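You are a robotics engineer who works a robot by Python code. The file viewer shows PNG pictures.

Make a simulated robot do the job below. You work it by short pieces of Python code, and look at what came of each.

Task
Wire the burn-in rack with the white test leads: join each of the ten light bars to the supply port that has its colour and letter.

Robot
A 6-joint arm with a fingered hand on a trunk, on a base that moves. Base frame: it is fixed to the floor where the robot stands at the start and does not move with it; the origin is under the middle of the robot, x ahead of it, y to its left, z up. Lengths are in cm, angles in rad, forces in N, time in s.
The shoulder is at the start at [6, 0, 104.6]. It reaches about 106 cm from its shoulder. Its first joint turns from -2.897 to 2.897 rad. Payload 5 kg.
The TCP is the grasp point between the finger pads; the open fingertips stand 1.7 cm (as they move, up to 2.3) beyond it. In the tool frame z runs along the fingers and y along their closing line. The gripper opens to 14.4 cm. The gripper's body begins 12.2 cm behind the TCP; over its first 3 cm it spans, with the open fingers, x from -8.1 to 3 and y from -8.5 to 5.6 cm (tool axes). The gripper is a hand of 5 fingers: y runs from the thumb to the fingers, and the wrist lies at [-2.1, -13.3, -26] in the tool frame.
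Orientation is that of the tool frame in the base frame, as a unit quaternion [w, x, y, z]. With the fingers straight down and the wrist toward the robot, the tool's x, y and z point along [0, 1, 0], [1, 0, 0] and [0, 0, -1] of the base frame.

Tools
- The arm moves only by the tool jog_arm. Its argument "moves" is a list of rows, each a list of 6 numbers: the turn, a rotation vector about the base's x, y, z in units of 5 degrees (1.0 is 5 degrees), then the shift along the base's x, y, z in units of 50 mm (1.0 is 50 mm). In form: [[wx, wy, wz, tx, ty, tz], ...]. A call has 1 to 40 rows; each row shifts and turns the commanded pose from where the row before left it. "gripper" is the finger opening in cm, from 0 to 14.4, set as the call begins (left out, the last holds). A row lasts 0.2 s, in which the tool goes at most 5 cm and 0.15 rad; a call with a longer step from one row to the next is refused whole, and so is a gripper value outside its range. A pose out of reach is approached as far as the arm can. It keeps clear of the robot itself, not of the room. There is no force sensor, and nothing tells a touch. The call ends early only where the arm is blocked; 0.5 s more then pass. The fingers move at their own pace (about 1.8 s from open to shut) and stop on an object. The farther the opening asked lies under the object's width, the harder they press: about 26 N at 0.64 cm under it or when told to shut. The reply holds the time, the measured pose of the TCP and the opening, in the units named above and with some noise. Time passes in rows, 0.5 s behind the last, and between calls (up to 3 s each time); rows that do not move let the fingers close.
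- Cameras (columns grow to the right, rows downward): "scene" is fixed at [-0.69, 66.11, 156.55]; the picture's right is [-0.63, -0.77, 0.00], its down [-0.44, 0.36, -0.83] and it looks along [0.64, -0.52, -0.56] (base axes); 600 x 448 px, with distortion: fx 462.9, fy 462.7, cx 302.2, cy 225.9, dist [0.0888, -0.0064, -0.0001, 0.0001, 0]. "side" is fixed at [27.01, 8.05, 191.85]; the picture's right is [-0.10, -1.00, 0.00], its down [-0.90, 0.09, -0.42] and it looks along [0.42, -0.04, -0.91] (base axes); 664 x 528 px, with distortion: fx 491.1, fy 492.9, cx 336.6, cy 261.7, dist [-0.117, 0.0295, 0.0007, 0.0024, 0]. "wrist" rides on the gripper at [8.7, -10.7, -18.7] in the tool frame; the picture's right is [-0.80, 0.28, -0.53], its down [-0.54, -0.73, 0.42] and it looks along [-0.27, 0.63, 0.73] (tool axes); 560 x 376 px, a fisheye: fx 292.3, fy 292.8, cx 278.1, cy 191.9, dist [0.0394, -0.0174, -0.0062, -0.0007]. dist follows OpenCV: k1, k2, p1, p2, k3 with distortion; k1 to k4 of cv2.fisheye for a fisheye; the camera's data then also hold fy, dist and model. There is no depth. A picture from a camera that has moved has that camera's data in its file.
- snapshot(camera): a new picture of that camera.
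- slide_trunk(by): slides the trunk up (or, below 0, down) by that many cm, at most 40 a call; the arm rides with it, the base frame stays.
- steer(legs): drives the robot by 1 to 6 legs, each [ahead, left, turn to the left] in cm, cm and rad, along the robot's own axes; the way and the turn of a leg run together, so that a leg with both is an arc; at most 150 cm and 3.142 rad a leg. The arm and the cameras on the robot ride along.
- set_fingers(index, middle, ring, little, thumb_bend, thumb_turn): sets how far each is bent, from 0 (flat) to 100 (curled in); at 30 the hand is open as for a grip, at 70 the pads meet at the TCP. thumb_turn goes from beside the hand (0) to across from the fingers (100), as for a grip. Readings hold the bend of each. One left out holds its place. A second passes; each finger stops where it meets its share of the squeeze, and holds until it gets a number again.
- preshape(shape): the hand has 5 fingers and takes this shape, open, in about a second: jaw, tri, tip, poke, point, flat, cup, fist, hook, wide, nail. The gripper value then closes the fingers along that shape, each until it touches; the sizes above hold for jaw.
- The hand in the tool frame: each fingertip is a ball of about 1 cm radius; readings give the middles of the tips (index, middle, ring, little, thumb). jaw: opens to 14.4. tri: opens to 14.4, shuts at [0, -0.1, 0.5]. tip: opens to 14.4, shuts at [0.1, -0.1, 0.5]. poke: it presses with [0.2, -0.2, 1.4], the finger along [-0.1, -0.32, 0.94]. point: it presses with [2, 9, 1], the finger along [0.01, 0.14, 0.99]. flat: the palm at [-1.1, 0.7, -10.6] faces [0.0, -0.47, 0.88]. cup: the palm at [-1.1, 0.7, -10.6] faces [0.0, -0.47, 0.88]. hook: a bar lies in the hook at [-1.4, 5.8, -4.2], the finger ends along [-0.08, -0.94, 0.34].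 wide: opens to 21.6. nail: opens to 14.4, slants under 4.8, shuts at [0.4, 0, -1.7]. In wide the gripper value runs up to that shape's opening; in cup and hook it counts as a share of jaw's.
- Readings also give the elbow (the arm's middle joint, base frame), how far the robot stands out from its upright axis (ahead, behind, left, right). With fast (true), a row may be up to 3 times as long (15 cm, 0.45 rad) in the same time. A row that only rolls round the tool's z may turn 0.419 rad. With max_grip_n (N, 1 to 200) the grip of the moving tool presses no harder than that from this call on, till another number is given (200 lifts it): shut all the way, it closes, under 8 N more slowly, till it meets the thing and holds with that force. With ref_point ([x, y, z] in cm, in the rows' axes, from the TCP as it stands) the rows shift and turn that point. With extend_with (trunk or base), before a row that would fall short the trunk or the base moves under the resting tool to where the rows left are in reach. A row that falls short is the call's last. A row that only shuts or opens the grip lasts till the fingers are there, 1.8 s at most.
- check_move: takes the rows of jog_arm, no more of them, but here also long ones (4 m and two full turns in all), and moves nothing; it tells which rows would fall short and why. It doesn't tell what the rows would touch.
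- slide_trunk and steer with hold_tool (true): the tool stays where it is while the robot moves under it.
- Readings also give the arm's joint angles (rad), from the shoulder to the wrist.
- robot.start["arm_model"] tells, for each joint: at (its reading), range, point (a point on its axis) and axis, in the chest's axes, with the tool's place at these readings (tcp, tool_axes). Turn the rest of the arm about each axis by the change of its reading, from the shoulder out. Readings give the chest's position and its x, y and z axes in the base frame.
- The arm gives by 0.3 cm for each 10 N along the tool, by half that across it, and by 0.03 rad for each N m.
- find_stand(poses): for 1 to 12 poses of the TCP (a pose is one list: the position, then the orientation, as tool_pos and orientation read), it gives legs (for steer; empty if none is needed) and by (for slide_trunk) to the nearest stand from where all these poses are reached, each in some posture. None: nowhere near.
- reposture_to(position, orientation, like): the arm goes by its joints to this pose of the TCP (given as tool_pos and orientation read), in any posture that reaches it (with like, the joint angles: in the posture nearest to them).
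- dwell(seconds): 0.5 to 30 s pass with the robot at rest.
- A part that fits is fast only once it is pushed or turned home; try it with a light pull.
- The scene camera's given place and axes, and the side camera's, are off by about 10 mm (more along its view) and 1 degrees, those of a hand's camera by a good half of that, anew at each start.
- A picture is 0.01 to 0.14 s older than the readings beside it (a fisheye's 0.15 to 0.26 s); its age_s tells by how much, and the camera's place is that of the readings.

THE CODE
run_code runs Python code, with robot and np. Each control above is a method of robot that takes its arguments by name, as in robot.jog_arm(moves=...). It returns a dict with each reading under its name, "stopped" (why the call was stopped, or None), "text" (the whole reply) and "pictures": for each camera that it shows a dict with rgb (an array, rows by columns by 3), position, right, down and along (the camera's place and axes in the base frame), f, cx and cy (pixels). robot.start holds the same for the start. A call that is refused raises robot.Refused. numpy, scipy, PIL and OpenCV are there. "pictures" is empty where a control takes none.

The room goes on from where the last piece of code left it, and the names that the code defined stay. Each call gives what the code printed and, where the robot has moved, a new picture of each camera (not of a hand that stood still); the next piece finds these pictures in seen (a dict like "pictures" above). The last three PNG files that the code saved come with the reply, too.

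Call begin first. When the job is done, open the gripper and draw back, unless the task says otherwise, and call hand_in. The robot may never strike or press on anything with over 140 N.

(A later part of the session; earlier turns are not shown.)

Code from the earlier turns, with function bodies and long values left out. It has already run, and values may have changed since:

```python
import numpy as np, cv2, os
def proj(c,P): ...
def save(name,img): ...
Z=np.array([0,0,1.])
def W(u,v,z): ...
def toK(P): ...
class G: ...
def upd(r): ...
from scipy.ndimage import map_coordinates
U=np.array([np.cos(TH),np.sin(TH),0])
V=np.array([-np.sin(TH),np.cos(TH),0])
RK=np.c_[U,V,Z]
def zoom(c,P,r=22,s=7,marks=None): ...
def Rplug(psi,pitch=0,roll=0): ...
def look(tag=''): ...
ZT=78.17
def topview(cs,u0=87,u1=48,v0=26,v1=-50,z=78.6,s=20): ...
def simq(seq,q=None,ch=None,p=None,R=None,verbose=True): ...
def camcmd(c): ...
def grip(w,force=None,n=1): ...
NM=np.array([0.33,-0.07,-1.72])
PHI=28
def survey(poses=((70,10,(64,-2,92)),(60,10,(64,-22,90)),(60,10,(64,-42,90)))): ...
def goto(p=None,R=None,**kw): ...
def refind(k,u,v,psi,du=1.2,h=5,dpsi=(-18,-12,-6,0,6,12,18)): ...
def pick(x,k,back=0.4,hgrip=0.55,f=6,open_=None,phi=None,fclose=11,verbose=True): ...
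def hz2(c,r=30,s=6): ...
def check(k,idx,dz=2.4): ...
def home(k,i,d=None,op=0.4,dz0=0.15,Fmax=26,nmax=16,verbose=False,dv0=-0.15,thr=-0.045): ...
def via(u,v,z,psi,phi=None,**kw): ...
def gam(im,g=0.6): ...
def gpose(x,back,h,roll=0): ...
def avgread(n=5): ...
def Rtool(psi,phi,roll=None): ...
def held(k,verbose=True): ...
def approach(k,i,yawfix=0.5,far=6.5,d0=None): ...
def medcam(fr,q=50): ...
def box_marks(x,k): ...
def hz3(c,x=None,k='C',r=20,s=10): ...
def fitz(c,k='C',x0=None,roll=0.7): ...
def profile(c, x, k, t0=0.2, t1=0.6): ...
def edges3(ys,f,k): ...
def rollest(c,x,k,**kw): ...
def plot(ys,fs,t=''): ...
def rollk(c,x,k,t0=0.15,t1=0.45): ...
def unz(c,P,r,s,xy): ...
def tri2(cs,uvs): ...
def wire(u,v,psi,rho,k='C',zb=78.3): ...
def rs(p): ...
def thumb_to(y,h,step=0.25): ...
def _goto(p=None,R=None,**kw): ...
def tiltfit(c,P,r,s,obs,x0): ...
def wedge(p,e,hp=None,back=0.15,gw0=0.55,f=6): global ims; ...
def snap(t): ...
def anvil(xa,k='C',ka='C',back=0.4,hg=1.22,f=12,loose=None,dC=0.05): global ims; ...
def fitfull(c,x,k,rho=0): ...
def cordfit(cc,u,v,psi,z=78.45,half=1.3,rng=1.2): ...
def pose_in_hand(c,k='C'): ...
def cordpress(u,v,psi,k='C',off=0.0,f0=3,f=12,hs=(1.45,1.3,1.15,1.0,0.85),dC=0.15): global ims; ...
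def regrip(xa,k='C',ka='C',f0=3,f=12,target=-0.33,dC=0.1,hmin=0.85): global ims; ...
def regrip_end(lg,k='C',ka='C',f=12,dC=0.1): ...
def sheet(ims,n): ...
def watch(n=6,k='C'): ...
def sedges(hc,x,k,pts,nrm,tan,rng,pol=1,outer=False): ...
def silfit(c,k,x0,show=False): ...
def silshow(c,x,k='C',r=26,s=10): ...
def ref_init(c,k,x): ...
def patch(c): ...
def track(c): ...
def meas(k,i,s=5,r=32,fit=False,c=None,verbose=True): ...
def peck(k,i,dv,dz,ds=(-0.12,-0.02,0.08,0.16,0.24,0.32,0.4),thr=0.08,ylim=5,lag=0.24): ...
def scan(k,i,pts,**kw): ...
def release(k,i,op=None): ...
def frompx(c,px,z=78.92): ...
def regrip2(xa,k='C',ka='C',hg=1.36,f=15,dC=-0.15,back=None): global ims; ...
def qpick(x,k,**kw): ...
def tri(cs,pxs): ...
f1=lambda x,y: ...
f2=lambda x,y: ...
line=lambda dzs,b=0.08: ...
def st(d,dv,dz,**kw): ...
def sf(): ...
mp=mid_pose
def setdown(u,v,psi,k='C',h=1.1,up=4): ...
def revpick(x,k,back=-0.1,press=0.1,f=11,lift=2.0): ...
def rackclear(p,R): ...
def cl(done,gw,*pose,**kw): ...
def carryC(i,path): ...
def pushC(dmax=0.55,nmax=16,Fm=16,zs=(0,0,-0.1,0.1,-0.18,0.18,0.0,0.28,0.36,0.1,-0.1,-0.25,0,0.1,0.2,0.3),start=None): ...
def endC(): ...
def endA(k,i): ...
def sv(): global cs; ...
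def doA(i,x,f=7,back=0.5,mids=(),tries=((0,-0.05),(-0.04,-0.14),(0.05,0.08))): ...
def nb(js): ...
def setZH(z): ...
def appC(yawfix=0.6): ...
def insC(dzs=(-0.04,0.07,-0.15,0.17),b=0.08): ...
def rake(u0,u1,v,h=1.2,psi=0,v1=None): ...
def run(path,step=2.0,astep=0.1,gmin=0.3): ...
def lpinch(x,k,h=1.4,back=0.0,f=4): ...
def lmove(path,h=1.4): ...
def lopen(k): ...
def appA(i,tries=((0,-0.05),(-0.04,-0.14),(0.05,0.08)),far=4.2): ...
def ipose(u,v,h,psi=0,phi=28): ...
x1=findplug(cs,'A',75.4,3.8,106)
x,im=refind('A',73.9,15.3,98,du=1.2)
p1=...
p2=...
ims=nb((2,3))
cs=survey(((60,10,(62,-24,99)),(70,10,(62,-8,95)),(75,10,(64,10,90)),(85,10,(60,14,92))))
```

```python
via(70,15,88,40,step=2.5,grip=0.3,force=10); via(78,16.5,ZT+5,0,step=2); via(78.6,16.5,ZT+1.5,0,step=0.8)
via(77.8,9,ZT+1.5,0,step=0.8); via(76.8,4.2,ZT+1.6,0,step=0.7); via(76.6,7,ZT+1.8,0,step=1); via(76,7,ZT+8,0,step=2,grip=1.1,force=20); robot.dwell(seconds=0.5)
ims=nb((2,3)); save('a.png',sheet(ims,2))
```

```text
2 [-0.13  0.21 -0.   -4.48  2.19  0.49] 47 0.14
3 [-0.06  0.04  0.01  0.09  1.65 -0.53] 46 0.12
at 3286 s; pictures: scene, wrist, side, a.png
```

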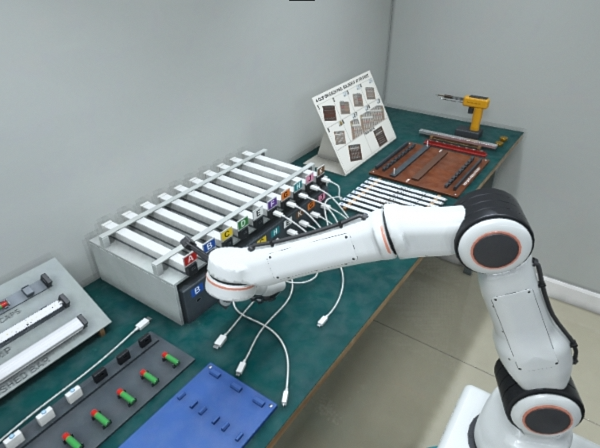

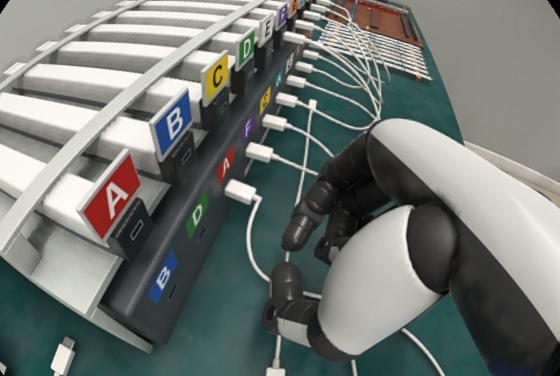

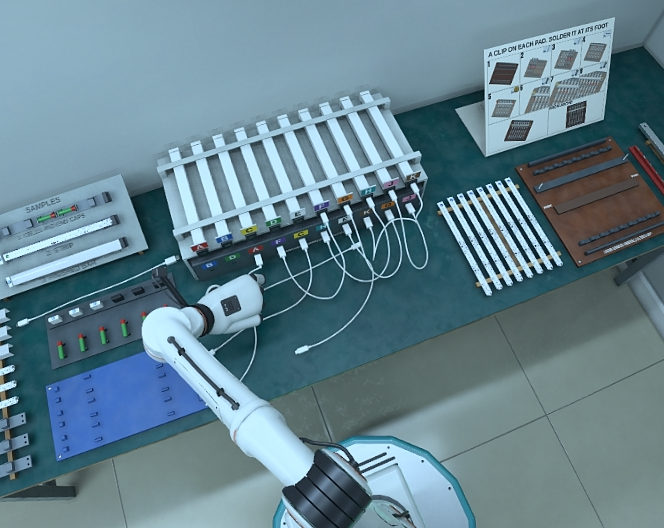

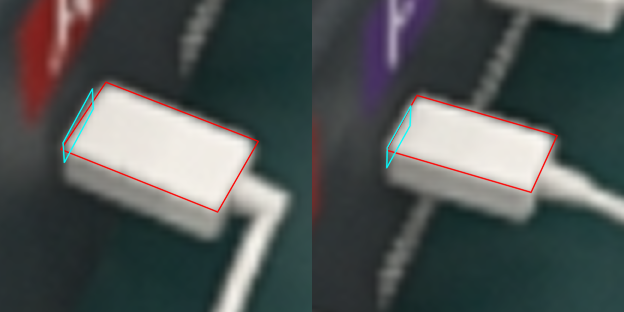

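```python
via(72,18,89,0,step=2.5); upd(robot.preshape(shape='point')); robot.dwell(seconds=1.0); IT=np.array([2.03,8.87,-0.02])
goto(*ipose(78.2,10.5,6),step=2); goto(*ipose(78.2,10.5,1.4),step=0.8); goto(*ipose(77.6,4,1.5),step=0.7); goto(*ipose(76.3,-2.6,1.7),step=0.6); goto(*ipose(76.3,2,1.8),step=1); goto(*ipose(75,4,7),step=1.5); goto(*ipose(70,6,11),step=2)
upd(robot.preshape(shape='nail')); grip(1.1,20,5); via(75,3,87,0,step=2); robot.dwell(seconds=0.5)
ims=nb((2,3)); save('a.png',sheet(ims,2))
```

```text
2 [-0.14  0.18  0.   -3.73  3.22  0.8 ] 46 0.16
3 [-0.06  0.02  0.01  0.44  2.25 -0.22] 46 0.1
at 3309 s; pictures: scene, wrist, side, a.png
```

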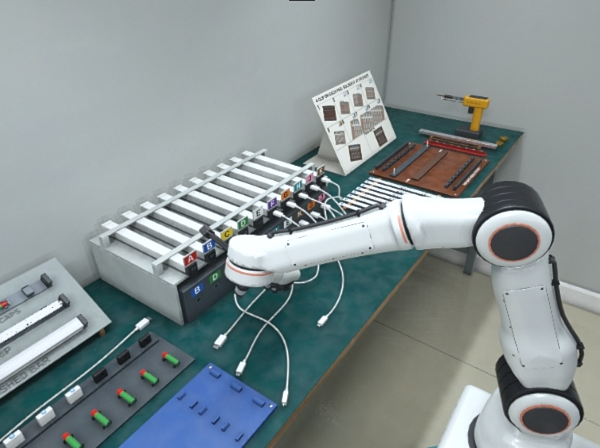

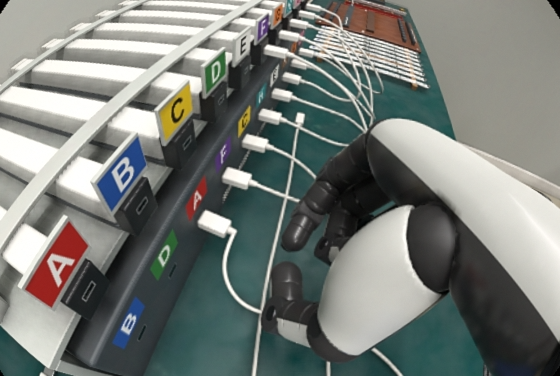

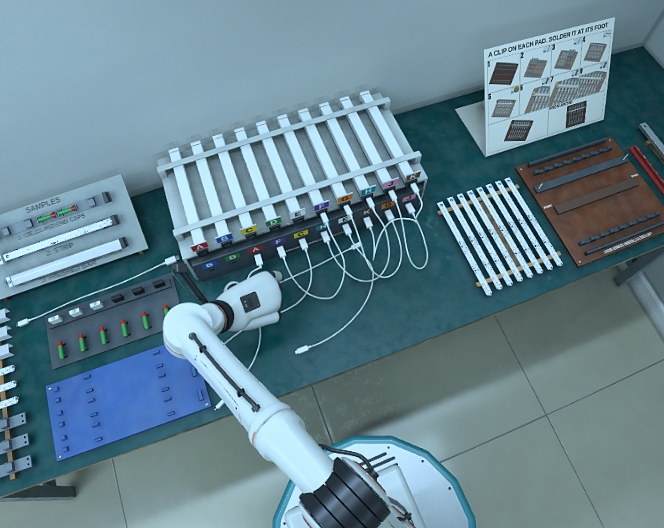

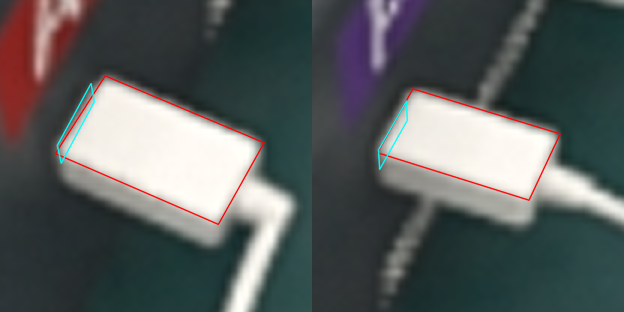

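```python
via(66,10,90,40,step=2.5,grip=2.6,force=20); print(simq([mp(58,16,87,100),mp(53.2,18.5,83,105),mp(53.2,18.5,79.2,105),mp(54,14,88,110,32),mp(55,7,100,115,40),mp(55,3,108,115,45),mp(54,10,97,112,36),mp(55,15,83,110,28)]))
via(58,16,87,100,step=2.5); via(52.0,18,83.5,106,step=2); robot.dwell(seconds=0.5); c=camcmd(look())
save('a.png',gam(zoom(c,W(53.2,18.7,78.8),40,9),0.8)); print(proj(c,W(53.2,18.7,78.8)))
```

```text
[57.979 16.52  85.326] [-0.122 -0.286  0.     2.282  0.602  0.689 -0.577] E 0.00 marg 0.26 q6min 0.47 wrist [ 47.323   0.364 107.297]
[53.134 19.017 81.326] [-0.193 -0.331  0.     2.423  0.739  0.626 -0.712] E 0.00 marg 0.14 q6min 0.63 wrist [ 43.926   1.993 103.297]
[53.134 19.017 77.526] [-0.193 -0.267  0.     2.475  0.934  0.551 -0.891] E 0.00 marg 0.09 q6min 0.55 wrist [43.926  1.993 99.497]
[53.85  14.617 86.366] [ 0.028 -0.316  0.     2.307  0.67   0.997 -0.965] E 0.00 marg 0.13 q6min 0.66 wrist [ 46.673  -4.552 107.303]
[54.703  7.802 98.47 ] [ 0.299 -0.227  0.     1.988  0.463  1.592 -1.155] E 0.00 marg 0.31 q6min 1.12 wrist [ 50.392 -14.423 117.038]
[ 54.648   3.92  106.55 ] [ 0.425 -0.165  0.     1.775  0.36   1.903 -1.198] E 0.00 marg 0.64 q6min 1.70 wrist [ 50.991 -19.709 123.45 ]
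[53.786 10.716 95.415] [ 0.193 -0.322  0.     2.115  0.511  1.368 -1.023] E 0.00 marg 0.45 q6min 1.37 wrist [ 47.816 -10.011 115.215]
[54.889 15.509 81.326] [-0.043 -0.248  0.     2.355  0.756  0.811 -0.993] E 0.00 marg 0.21 q6min 0.81 wrist [ 47.2    -2.252 103.297]
True
[[283.945 267.317]]
at 3316 s; pictures: scene, wrist, side, a.png
```

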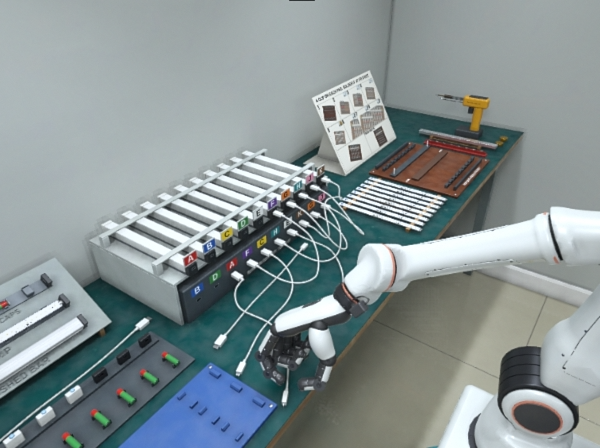

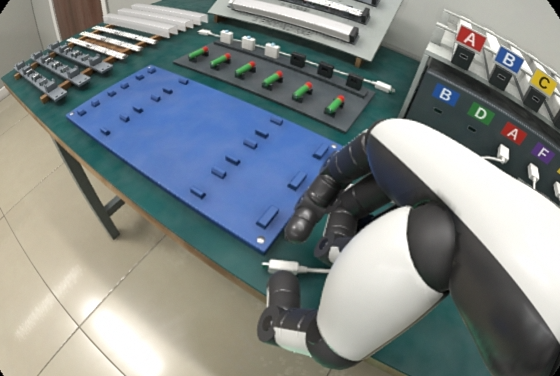

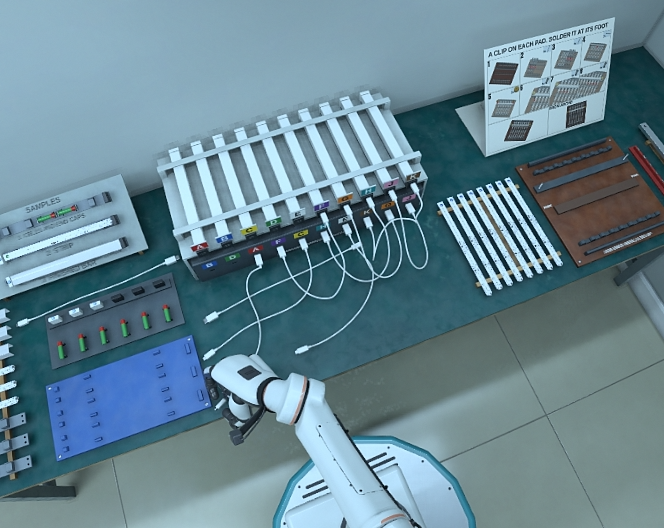

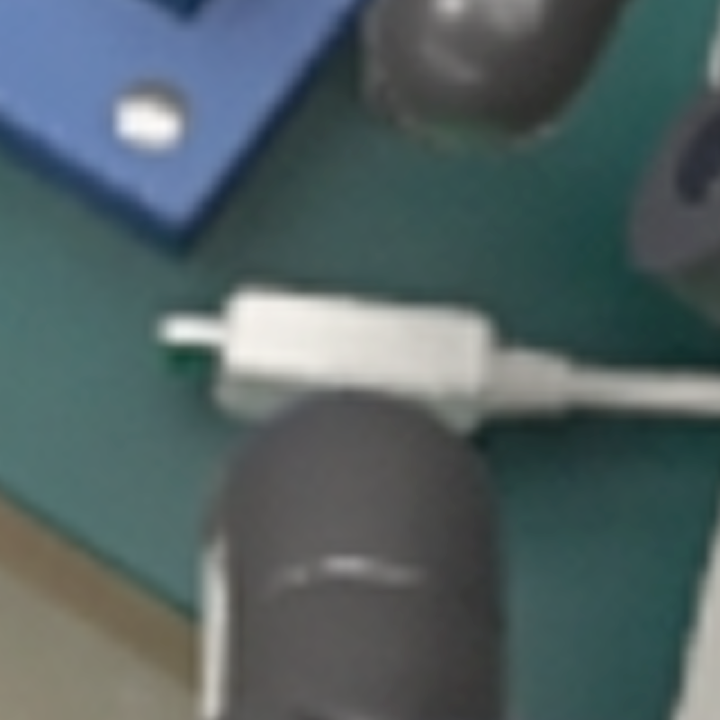

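```python
o=np.round(proj(c,W(53.2,18.7,78.8))[0])-40; f=lambda X,Y:frompx(c,o+np.array([X,Y])/9-0.45,ZT+1.25)
pa,pb=f(228,332),f(490,355); pc=(pa+pb)/2; ps=np.degrees(np.arctan2(pa[1]-pb[1],pa[0]-pb[0])); print(pc,ps)
x=np.r_[pc[:2],78.8,108,0,0]
via(x[0],x[1],ZT+4,x[3],grip=1.5,force=20); goto(*gpose(x,0.35,2.0),step=1); e=toK(G.p+G.R@NM-G.cp-G.cR@NM); P,R=gpose(x,0.35,1.08); goto(P-0.6*RK@e,R,step=0.3,tol=1.2); grip(0,6,5); grip(0,12,2); print(G.last['grip_width'])
goto(G.cp+0.6*Z,step=0.3,tol=1.2); goto(G.cp+1.8*Z,step=0.7); ims=[hz2(look())]; print(G.last['grip_width'])
if G.last['grip_width']>0.12:
    run([(54,13,88,112,32),(55,6,99,115,40),(55,1,106,115,45)],step=1.5,gmin=0.08); robot.dwell(seconds=0.5); ims.append(hz2(look()))
save('a.png',sheet(ims,2))
```

```text
[53.102 18.772 79.42 ] 119.13956377879975
0.49
0.47
0.42 0.46 0.45
at 3329 s; pictures: scene, wrist, side, a.png
```

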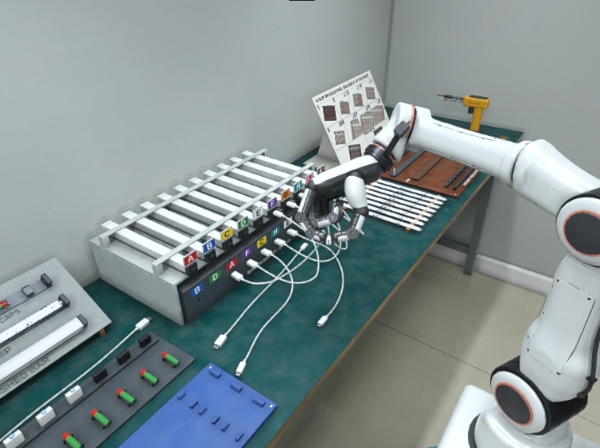

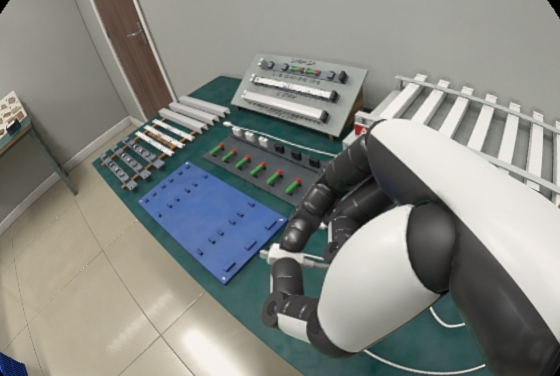

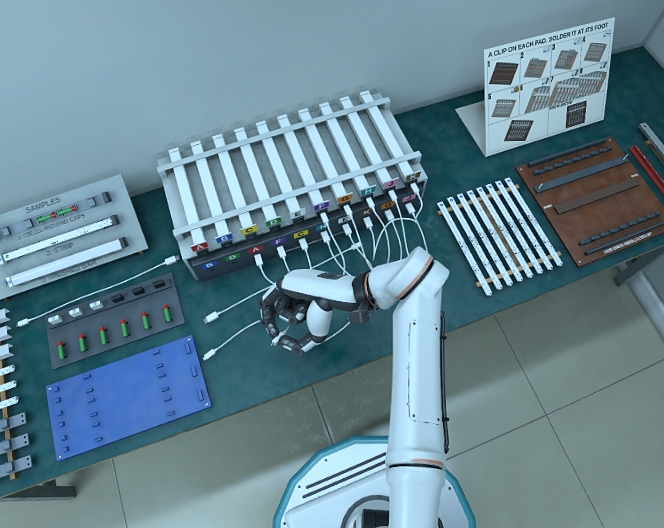

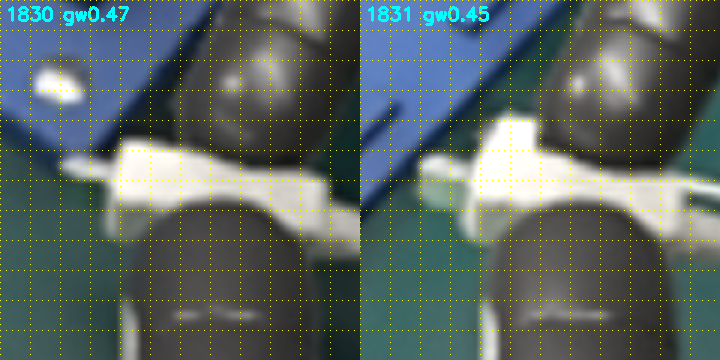

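```python
ok=run([(54.5,9,97,112,36),(55,15,85,110,28),(55.3,16.2,81,108,28)],step=1.5,gmin=0.08)
e=toK(G.p+G.R@NM-G.cp-G.cR@NM); via(55.3,16.3,ZT+1.2-0.6*e[2],108,step=0.4,tol=1.2); grip(1.0,12,3); grip(2.6,20,3); robot.dwell(seconds=0.5); ims=[hz2(look())]
r=np.array([np.sin(np.radians(108)),-np.cos(np.radians(108)),0]); via(55.3,16.3,ZT+1.3,108,step=0.4)
goto(G.cp+RK@r*1.7,step=0.3); ims.append(hz2(look())); goto(G.cp-RK@r*0.8,step=0.4); robot.dwell(seconds=0.5); ims.append(hz2(look())); goto(G.cp+3*Z,step=1)
x,im=refind('C',56.3,16.9,108,du=1.3); print(rollk(G.fc,x,'C'))
save('a.png',sheet(ims+[im],4))
```

```text
0.5 0.52 0.53 plug C [55.84 16.94 78.62 93.25  0.05 -0.01] 30 0.07
(np.float64(17.372654236677125), np.float64(0.8991683430327327), np.float64(0.40977693267311943), np.float64(2.4264528707750217))
at 3345 s; pictures: scene, wrist, side, a.png
```

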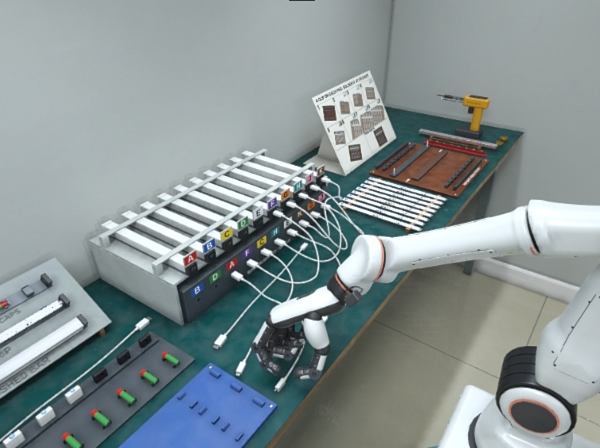

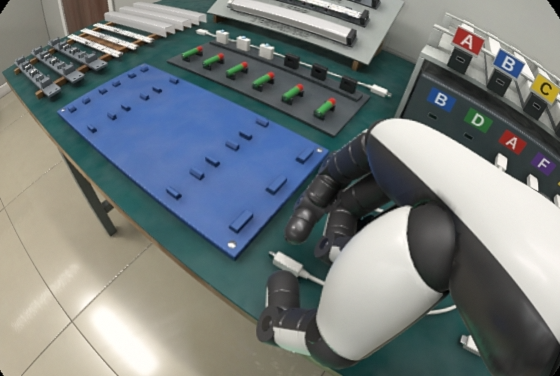

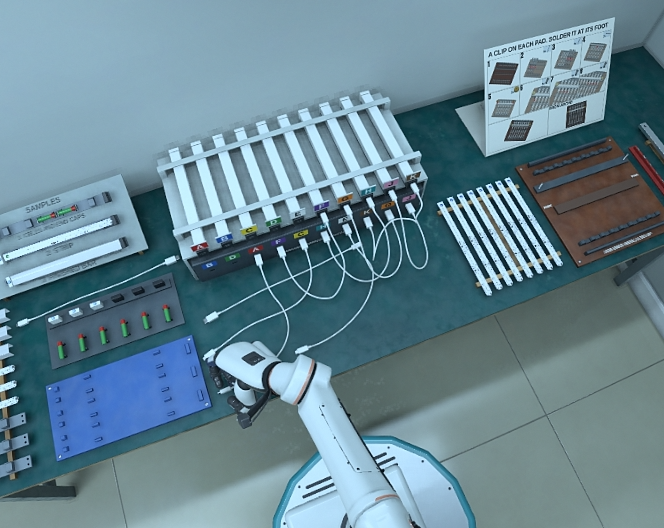

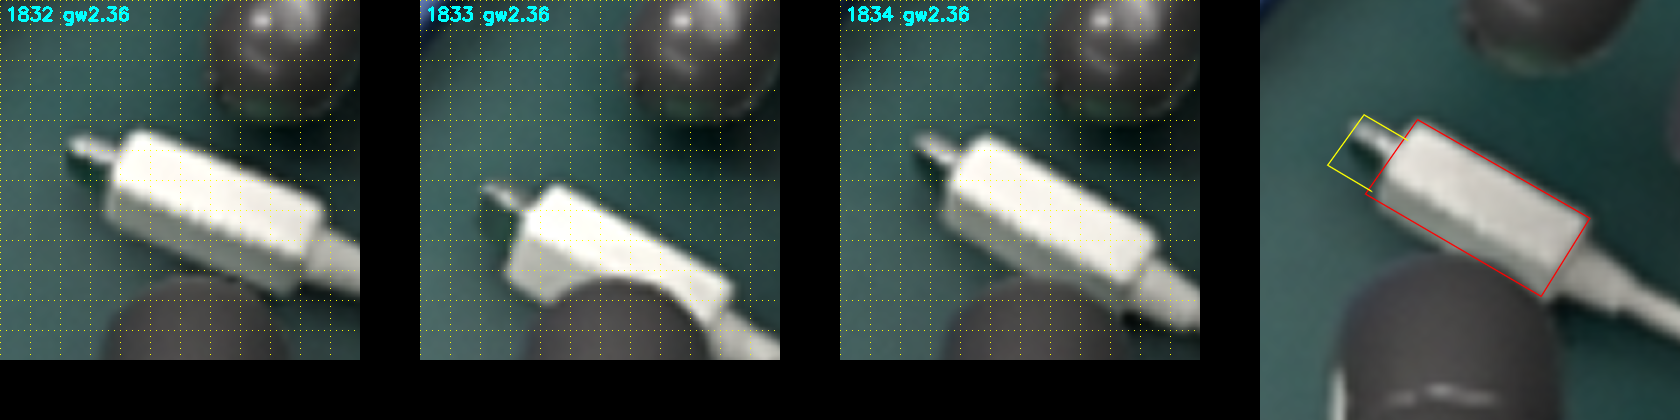

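```python
def edgefit(c,u,v,psi,k='C'):
    # on-edge plug: brightest bar at top height
    P=W(u,v,ZT+1.25); a=Rplug(psi)[:,0]; b=Rplug(psi)[:,1]; best=None; g=c['rgb'].astype(float).mean(2)
    for dp in range(-15,16,3):
        a=Rplug(psi+dp)[:,0]; b=Rplug(psi+dp)[:,1]; S,T=np.meshgrid(np.linspace(-1.0,1.0,9),np.linspace(-0.3,0.3,5)); Q=S.reshape(-1,1)*a+T.reshape(-1,1)*b
        for du in np.arange(-0.9,0.91,0.1):
            for dv in np.arange(-0.9,0.91,0.1):
                uv=proj(c,P+du*U+dv*V+Q); s=map_coordinates(g,[uv[:,1],uv[:,0]],order=1).mean()
                if best is None or s>best[0]: best=(s,u+du,v+dv,psi+dp)
    return np.array([best[1],best[2],78.8,best[3],0,0])
def rollover(x,side,end=42):
    # side=+1: the index pushes the plug toward the thumb side; -1: the thumb pushes
    ps=x[3]; L=Rplug(ps)[:,1]*side; R=Rtool(ps,PHI); grip(4.0,20,3); tips=np.array(G.last['fingertips']); B=tips[0] if side>0 else tips[4]; piv=W(x[0],x[1],ZT)+0.37*L
    def go(l,h,**kw): goto(piv+l*L+h*Z-R@B,R,**kw)
    go(-2.2,4,step=1.5); go(-2.2,2.5,step=0.7); e=toK(G.p+G.R@NM-G.cp-G.cR@NM); piv=piv-0.7*RK@e; go(-2.2,1.6,step=0.4); ims=[]
    for th in range(-48,end+1,15):
        go(2.32*np.sin(np.radians(th)),2.32*np.cos(np.radians(th)),step=0.2,tol=1.3)
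        if th in (-18,12,42): ims.append(hz2(look(),36,5))
    robot.dwell(seconds=2); goto(G.cp+0.4*Z,step=0.15,tol=1.3); goto(G.cp+1.5*Z,step=0.6); robot.dwell(seconds=0.5); ims.append(hz2(look(),36,5)); goto(G.cp+2*Z,step=1); return ims
x=edgefit(G.fc,55.9,16.9,94); print(x)
x[3]=98; ims=rollover(x,+1)
x,im=refind('C',54.9,16.8,98,du=1.3); print(rollk(G.fc,x,'C'))
save('a.png',sheet(ims+[im],4))
```

```text
[55.7 17.  78.8 91.   0.   0. ]
MSG None t: 3355.7
tool_pos: [44.96, 29.57, 78.62]
orientation: [-0.203, 0.535, 0.809, 0.133]
grip_width: 3.65
shape: nail
bend: [70.0, 93.0, 95.0, 96.0, 48.0, 100.0]
fingertips: [[0.19, 3.12, -1.65], [-1.27, -0.5, -6.72], [-3.55, -0.98, -7.9], [-5.1, -1.17, -8.78], [0.19, -3.17, -1.81]]
joint angles: [-0.199, -0.424, 0.0, 2.566, 0.782, 0.494, -0.611]
elbow: [5.69, -5.66, 119.72]
out of reach, approached as far as the arm can: row 3 (row 3: joint 3 at its end (1 is at the shoulder); short by 0.4 cm and 0.0 rad)
joints allow a turn about the tool's z of: [0.0, 0.0]
trunk travel left (down, up): [-26.5, 32.5]
robot x, y, heading: [9.57, -2.03, 0.287]
stands out: [51.6, 31.9, 31.9, 31.9]
chest position: [9.76, -2.21, 85.61]
chest axes: [[0.9599, 0.2804, -0.0001], [-0.2804, 0.9599, -0.0006], [-0.0001, 0.0006, 1.0]]
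Traceback (most recent call last):
  File "code349", line 14, in go
    def go(l,h,**kw): goto(piv+l*L+h*Z-R@B,R,**kw)
                      ~~~~^^^^^^^^^^^^^^^^^^^^^^^^
  File "code76", line 19, in goto
    return _goto(p,R,**kw)
  File "code217", line 6, in _goto
    return _goto0(p,R,**kw)
  File "code27", line 16, in goto
    print('MSG',r['stopped'],r['text']); sync(); raise RuntimeError('stopped')
                                                 ^^^^^^^^^^^^^^^^^^^^^^^^^^^^^
RuntimeError: stopped
at 3356 s; pictures: scene, wrist, side
```

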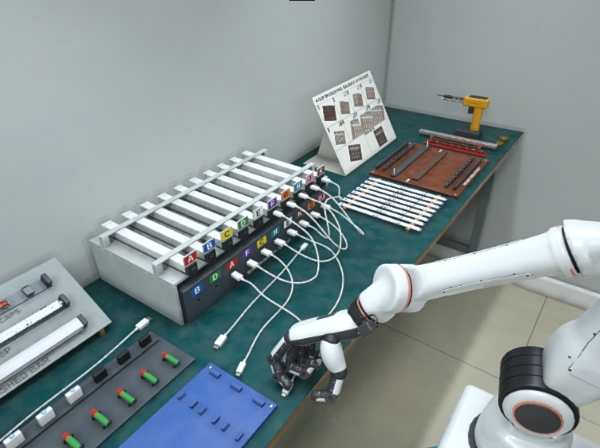

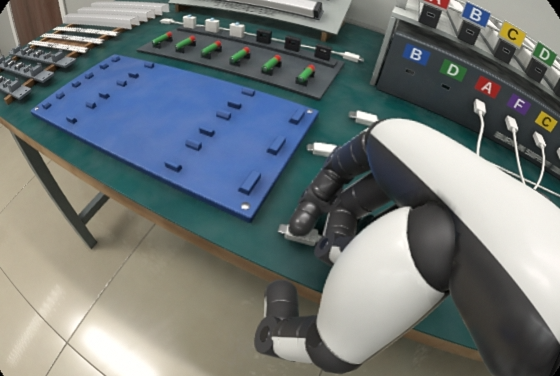

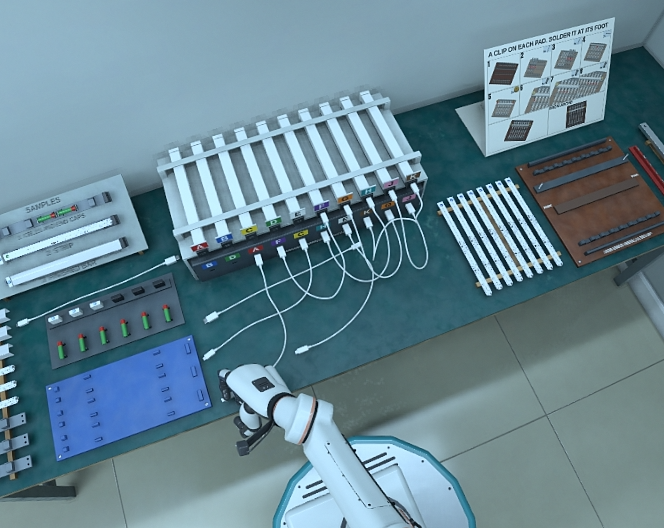

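```python
print(toK(G.p+G.R@np.array(G.last['fingertips'][0]))-[0,0,ZT])
goto(G.cp+1.0*Z+0.2*U,step=0.3,tol=1.3); goto(G.cp+3*Z+1.0*U,step=1,tol=1.3)
x,im=refind('C',54.9,16.8,104,du=1.3); print(rollk(G.fc,x,'C'))
save('a.png',sheet([im,gam(zoom(G.fc,W(*x[:3]),30,7),0.8)],2))
```

```text
[54.256 16.799  2.009]
plug C [54.29 16.71 78.62 99.37 -0.04  0.16] 36 0.2
(np.float64(0.4523054904981514), np.float64(1.2173165953857903), np.float64(0.2951929374597849), np.float64(1.5586679266008923))
at 3360 s; pictures: scene, wrist, side, a.png
```

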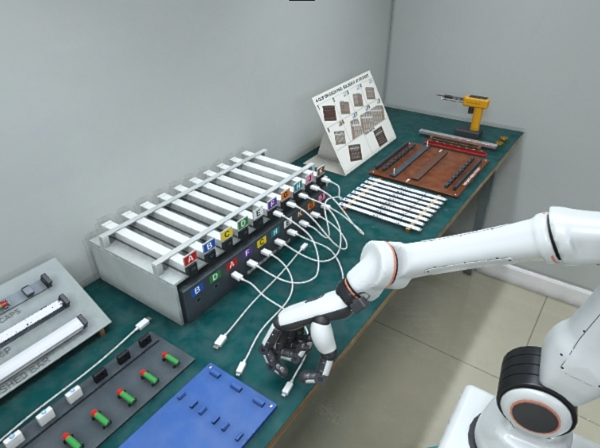

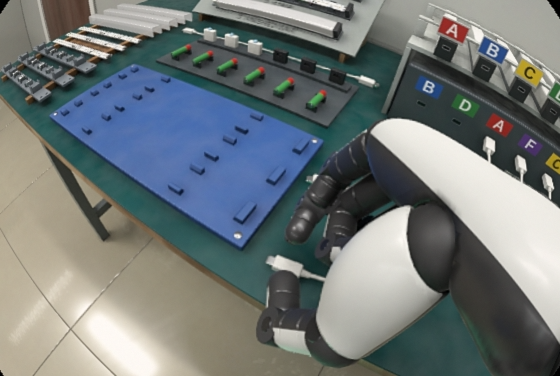

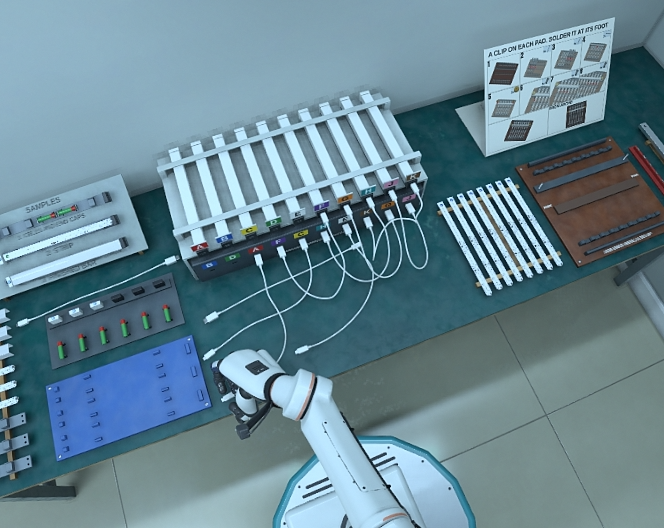

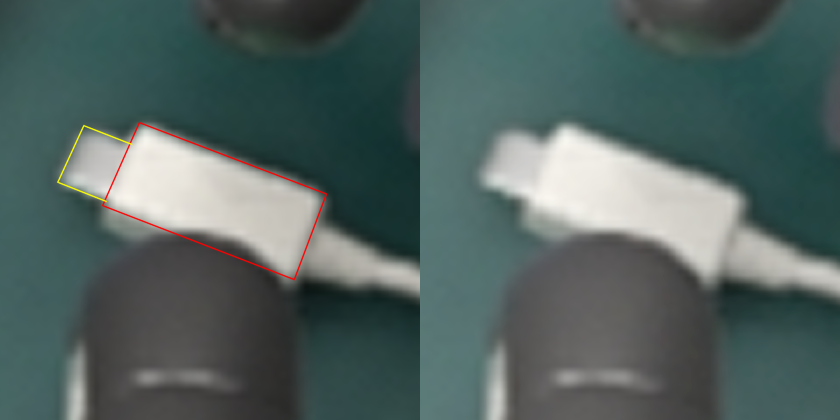

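```python
xA=x.copy()
via(60,14,88,95,step=2.5); via(68,6,90,30,step=2.5,grip=1.1,force=20); via(76,0,88,0,step=2.5)
ims=check('A',[2]); G.d=G.chk['A',2]
ims+=home('A',2); ims=[cv2.resize(a,(320,320)) for a in ims]; ims+=nb((3,4))
save('a.png',sheet(ims,5))
```

```text
A 2 [-0.13  0.15 -3.84  1.95] 87 0.15
 gw 0.3 mid [-4.15  0.06  0.12] off [-0.15 -0.    0.07] F [0. 0. 0.] plug [-0.1   0.07 -2.36  0.87] 45
home [(3, -0.11, -2), (12, -0.11, -2), (15, -0.09, 0), (20, -0.03, -1), (28, -0.03, -1)]
 gw 1.02 mid [-4.74  0.06  2.6 ] off [-0.11  0.03  0.1 ] F [0. 0. 0.] plug [-0.03  0.04 -0.55  1.36] 48
HOMED A 2 [-0.03  0.04 -0.55  1.36]
3 [-0.05 -0.01 -0.    0.47  1.38  0.65] 48 0.13
4 [-0.01 -0.09 -0.    0.64 -0.03  0.61] 44 0.11
at 3377 s; pictures: scene, wrist, side, a.png
```

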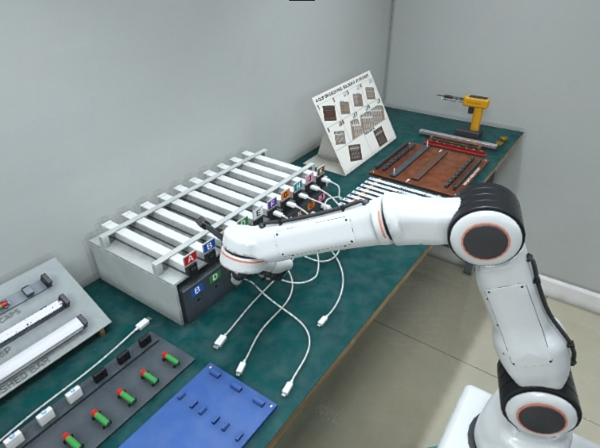

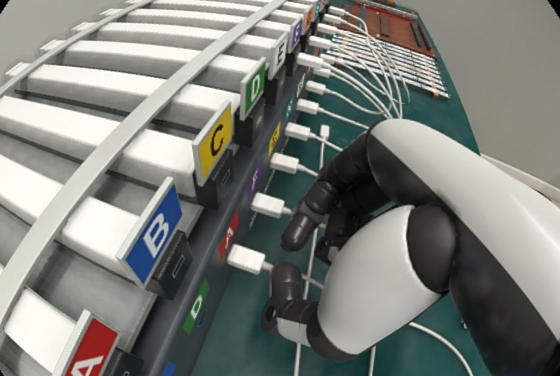

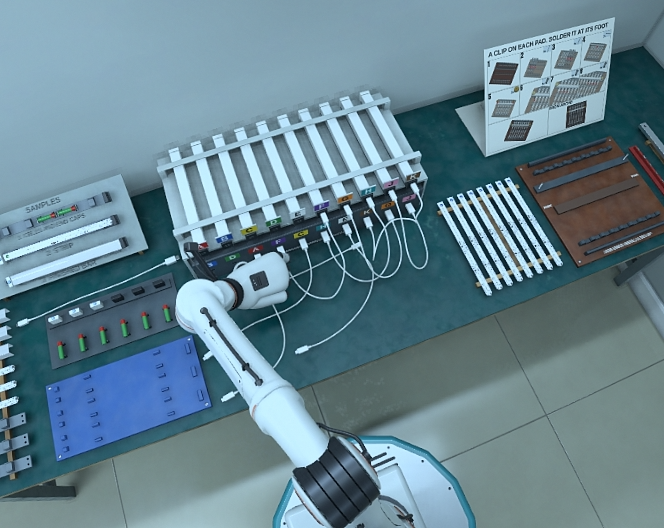

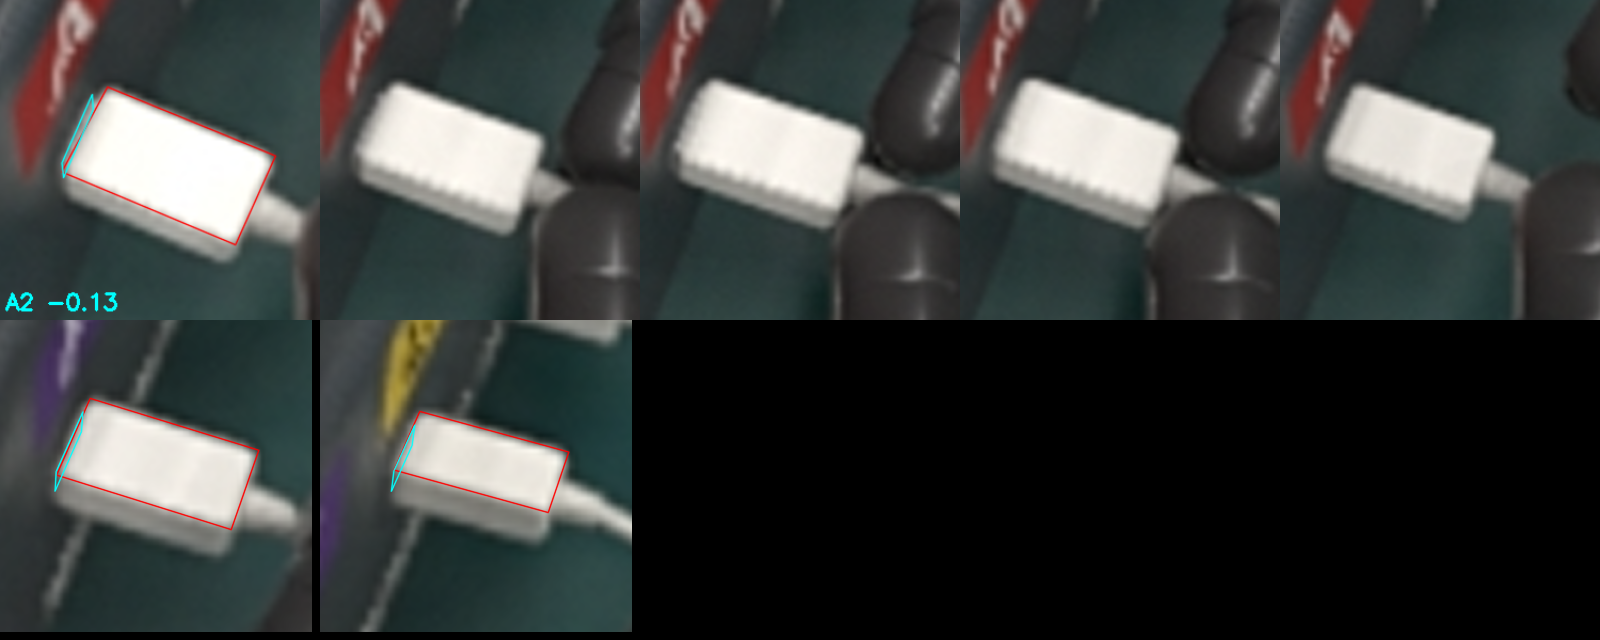

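```python
goto(G.cp+3*Z-3*U,step=1.5); via(66,-2,92,30,step=2.5,grip=2.6,force=20); via(60,-3,87,92,step=2.5)
print(simq([mp(58.7,-3,83,95),mp(58.7,-3,79.5,95),mp(56.5,-11,79.5,105),mp(55.6,-21,79.5,105)]))
x,im=refind('C',58.7,-3,93,du=0.8); ims=[im]
lpinch(x,'C',h=1.36,back=0.0); lmove([(56.5,-11,105),(55.6,-21,105)],h=1.35); lopen('C')
xe,im=refind('C',55.6,-21,103,du=1.3); print(rollk(G.fc,xe,'C')); ims.append(im); save('a.png',sheet(ims,2))
```

```text
[58.725 -2.48  81.326] [ 0.417 -0.185  0.     2.3    0.714  0.972 -1.187] E 0.00 marg 0.27 q6min 0.97 wrist [ 46.701 -17.646 103.297]
[58.725 -2.48  77.826] [ 0.417 -0.13   0.     2.344  0.814  0.909 -1.285] E 0.00 marg 0.22 q6min 0.91 wrist [ 46.701 -17.646  99.797]
[ 56.434 -10.483  77.826] [ 0.643  0.014  0.     2.192  0.599  1.24  -1.599] E 0.00 marg 0.26 q6min 1.03 wrist [ 47.226 -27.507  99.797]
[ 55.534 -20.483  77.826] [ 0.833  0.166  0.     2.011  0.462  1.414 -1.741] E 0.00 marg 0.41 q6min 1.29 wrist [ 46.326 -37.507  99.797]
True
plug C [58.74 -2.85 78.62 91.52 -0.02  0.21] 46 0.19
pinch 0.69
0.72 0.73 plug C [ 55.36 -21.11  78.62 103.77  -0.02   0.19] 43 0.17
(np.float64(-0.11072334378679471), np.float64(1.2039719486470868), np.float64(0.2951779390995174), np.float64(1.8364537904662048))
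at 3400 s; pictures: scene, wrist, side, a.png
```

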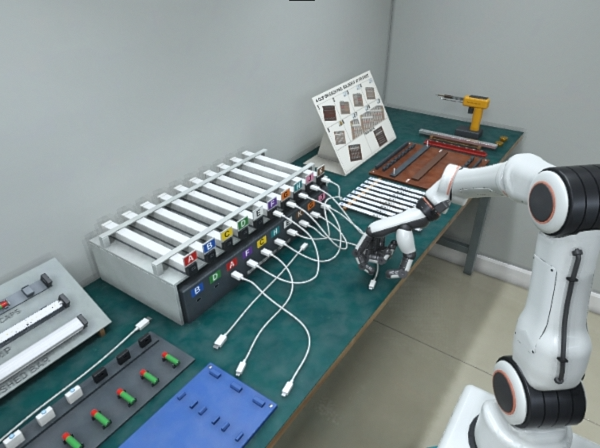

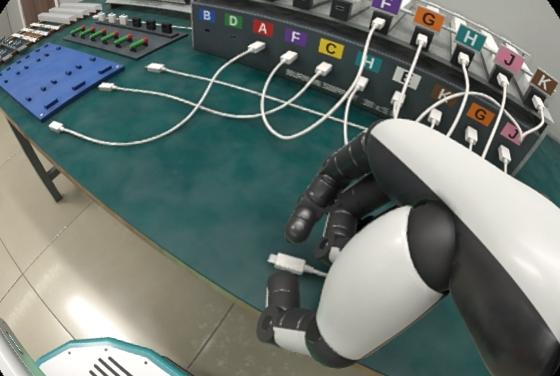

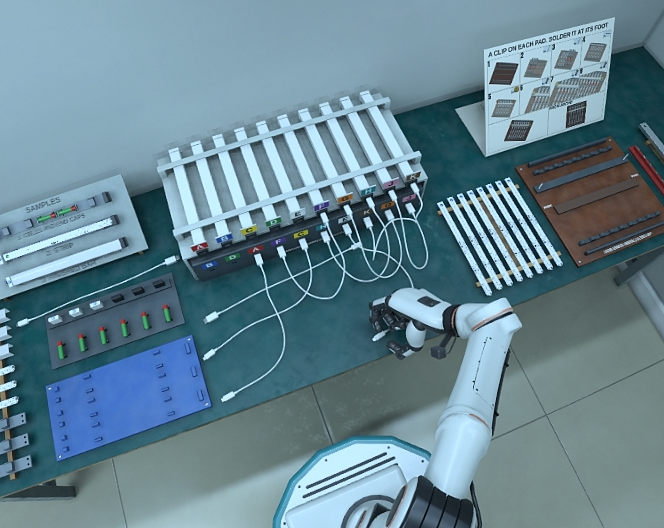

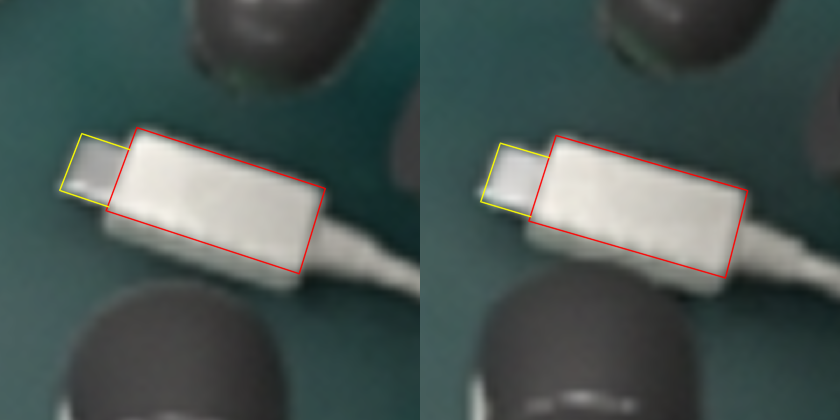

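```python
via(60,-15,90,95,step=3); via(70,12,90,98,step=3)
x,im=refind('A',73.9,15.05,102,du=0.7,dpsi=(-6,-3,0,3,6))
p1=[(74,19,85,98,28),(74,28,90,95,34),(74,35,97,92,42),(74,30,109,90,52),(73,16,122.5,88,58),(63,0,123,87,58),(56,-12.5,122.5,86,58)]
p2=[(56.3,-8,120.5,86,58),(58,0,116.5,84,56),(61.5,7,108,78,50),(66,13,98,70,42),(71,16.5,88,64,32),(73.5,17,82,60,28)]
assert simq([gpose(x,0.45,1)]+[mp(*p) for p in p1+p2],verbose=False)
ims=pick(x,'A',back=0.35,f=10,verbose=False)[2:]; print(G.last['grip_width'],G.xi.round(2))
if run(p1,step=2.6,astep=0.12,gmin=0.45):
    robot.dwell(seconds=1.0); ims.append(hz2(look()))
    if run(p2,step=2.0,gmin=0.45): ims.append(hz2(look()))
save('a.png',sheet(ims,3))
```

```text
plug A [ 74.01  15.21  78.67 101.48   0.01   0.23] 48 0.14
refit [ 0.1  -0.   -0.   -0.08  0.02  0.26] 42 0.18
1.11 [-0.21  0.12  1.12  1.58  0.06 -0.07]
1.07 1.15 1.16 1.16 0.93 0.83 0.84 0.84 0.84 0.87 0.86 0.87 0.87
at 3441 s; pictures: scene, wrist, side, a.png
```

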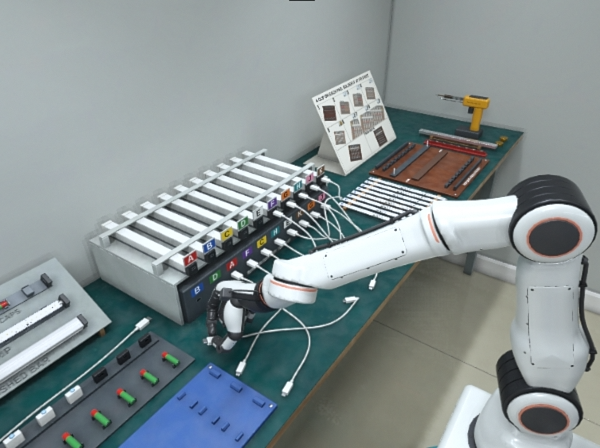

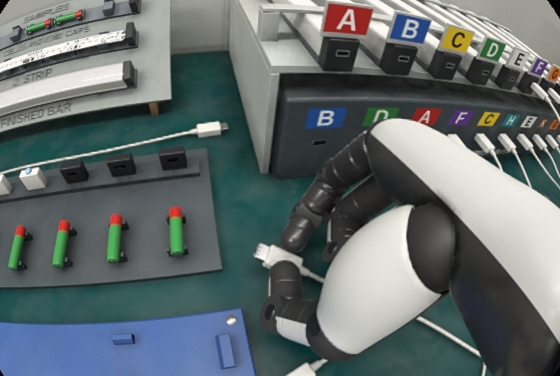

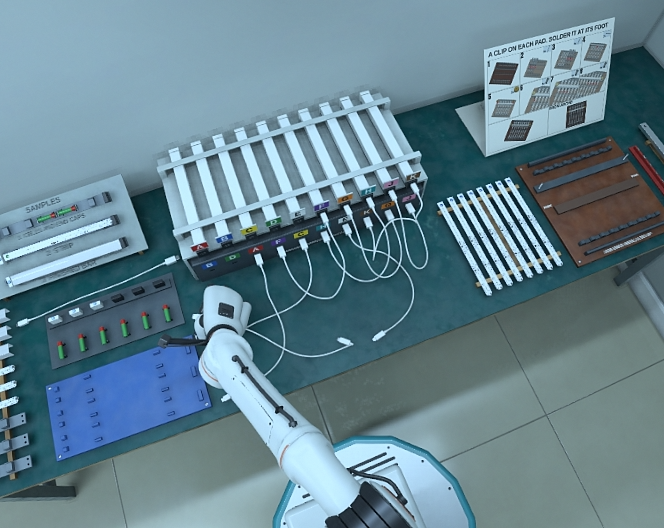

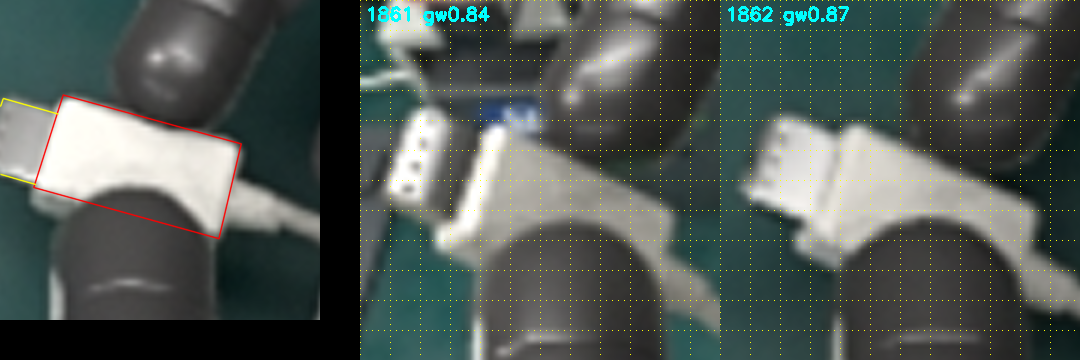

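```python
setdown(75,13,48,k='A',h=1.3)
x,im=refind('A',75.2,13.3,45,du=1.2); print(rollk(G.fc,x,'A'))
save('a.png',sheet([im,gam(zoom(G.fc,W(*x[:3]),30,7),0.8)],2))
```

```text
plug A [75.36 13.6  78.67 44.59 -0.01  0.07] 46 0.13
(np.float64(-5.116426880771787), np.float64(1.5940600615201004), np.float64(0.3252557339635457), np.float64(2.7034835584658046))
at 3450 s; pictures: scene, wrist, side, a.png
```

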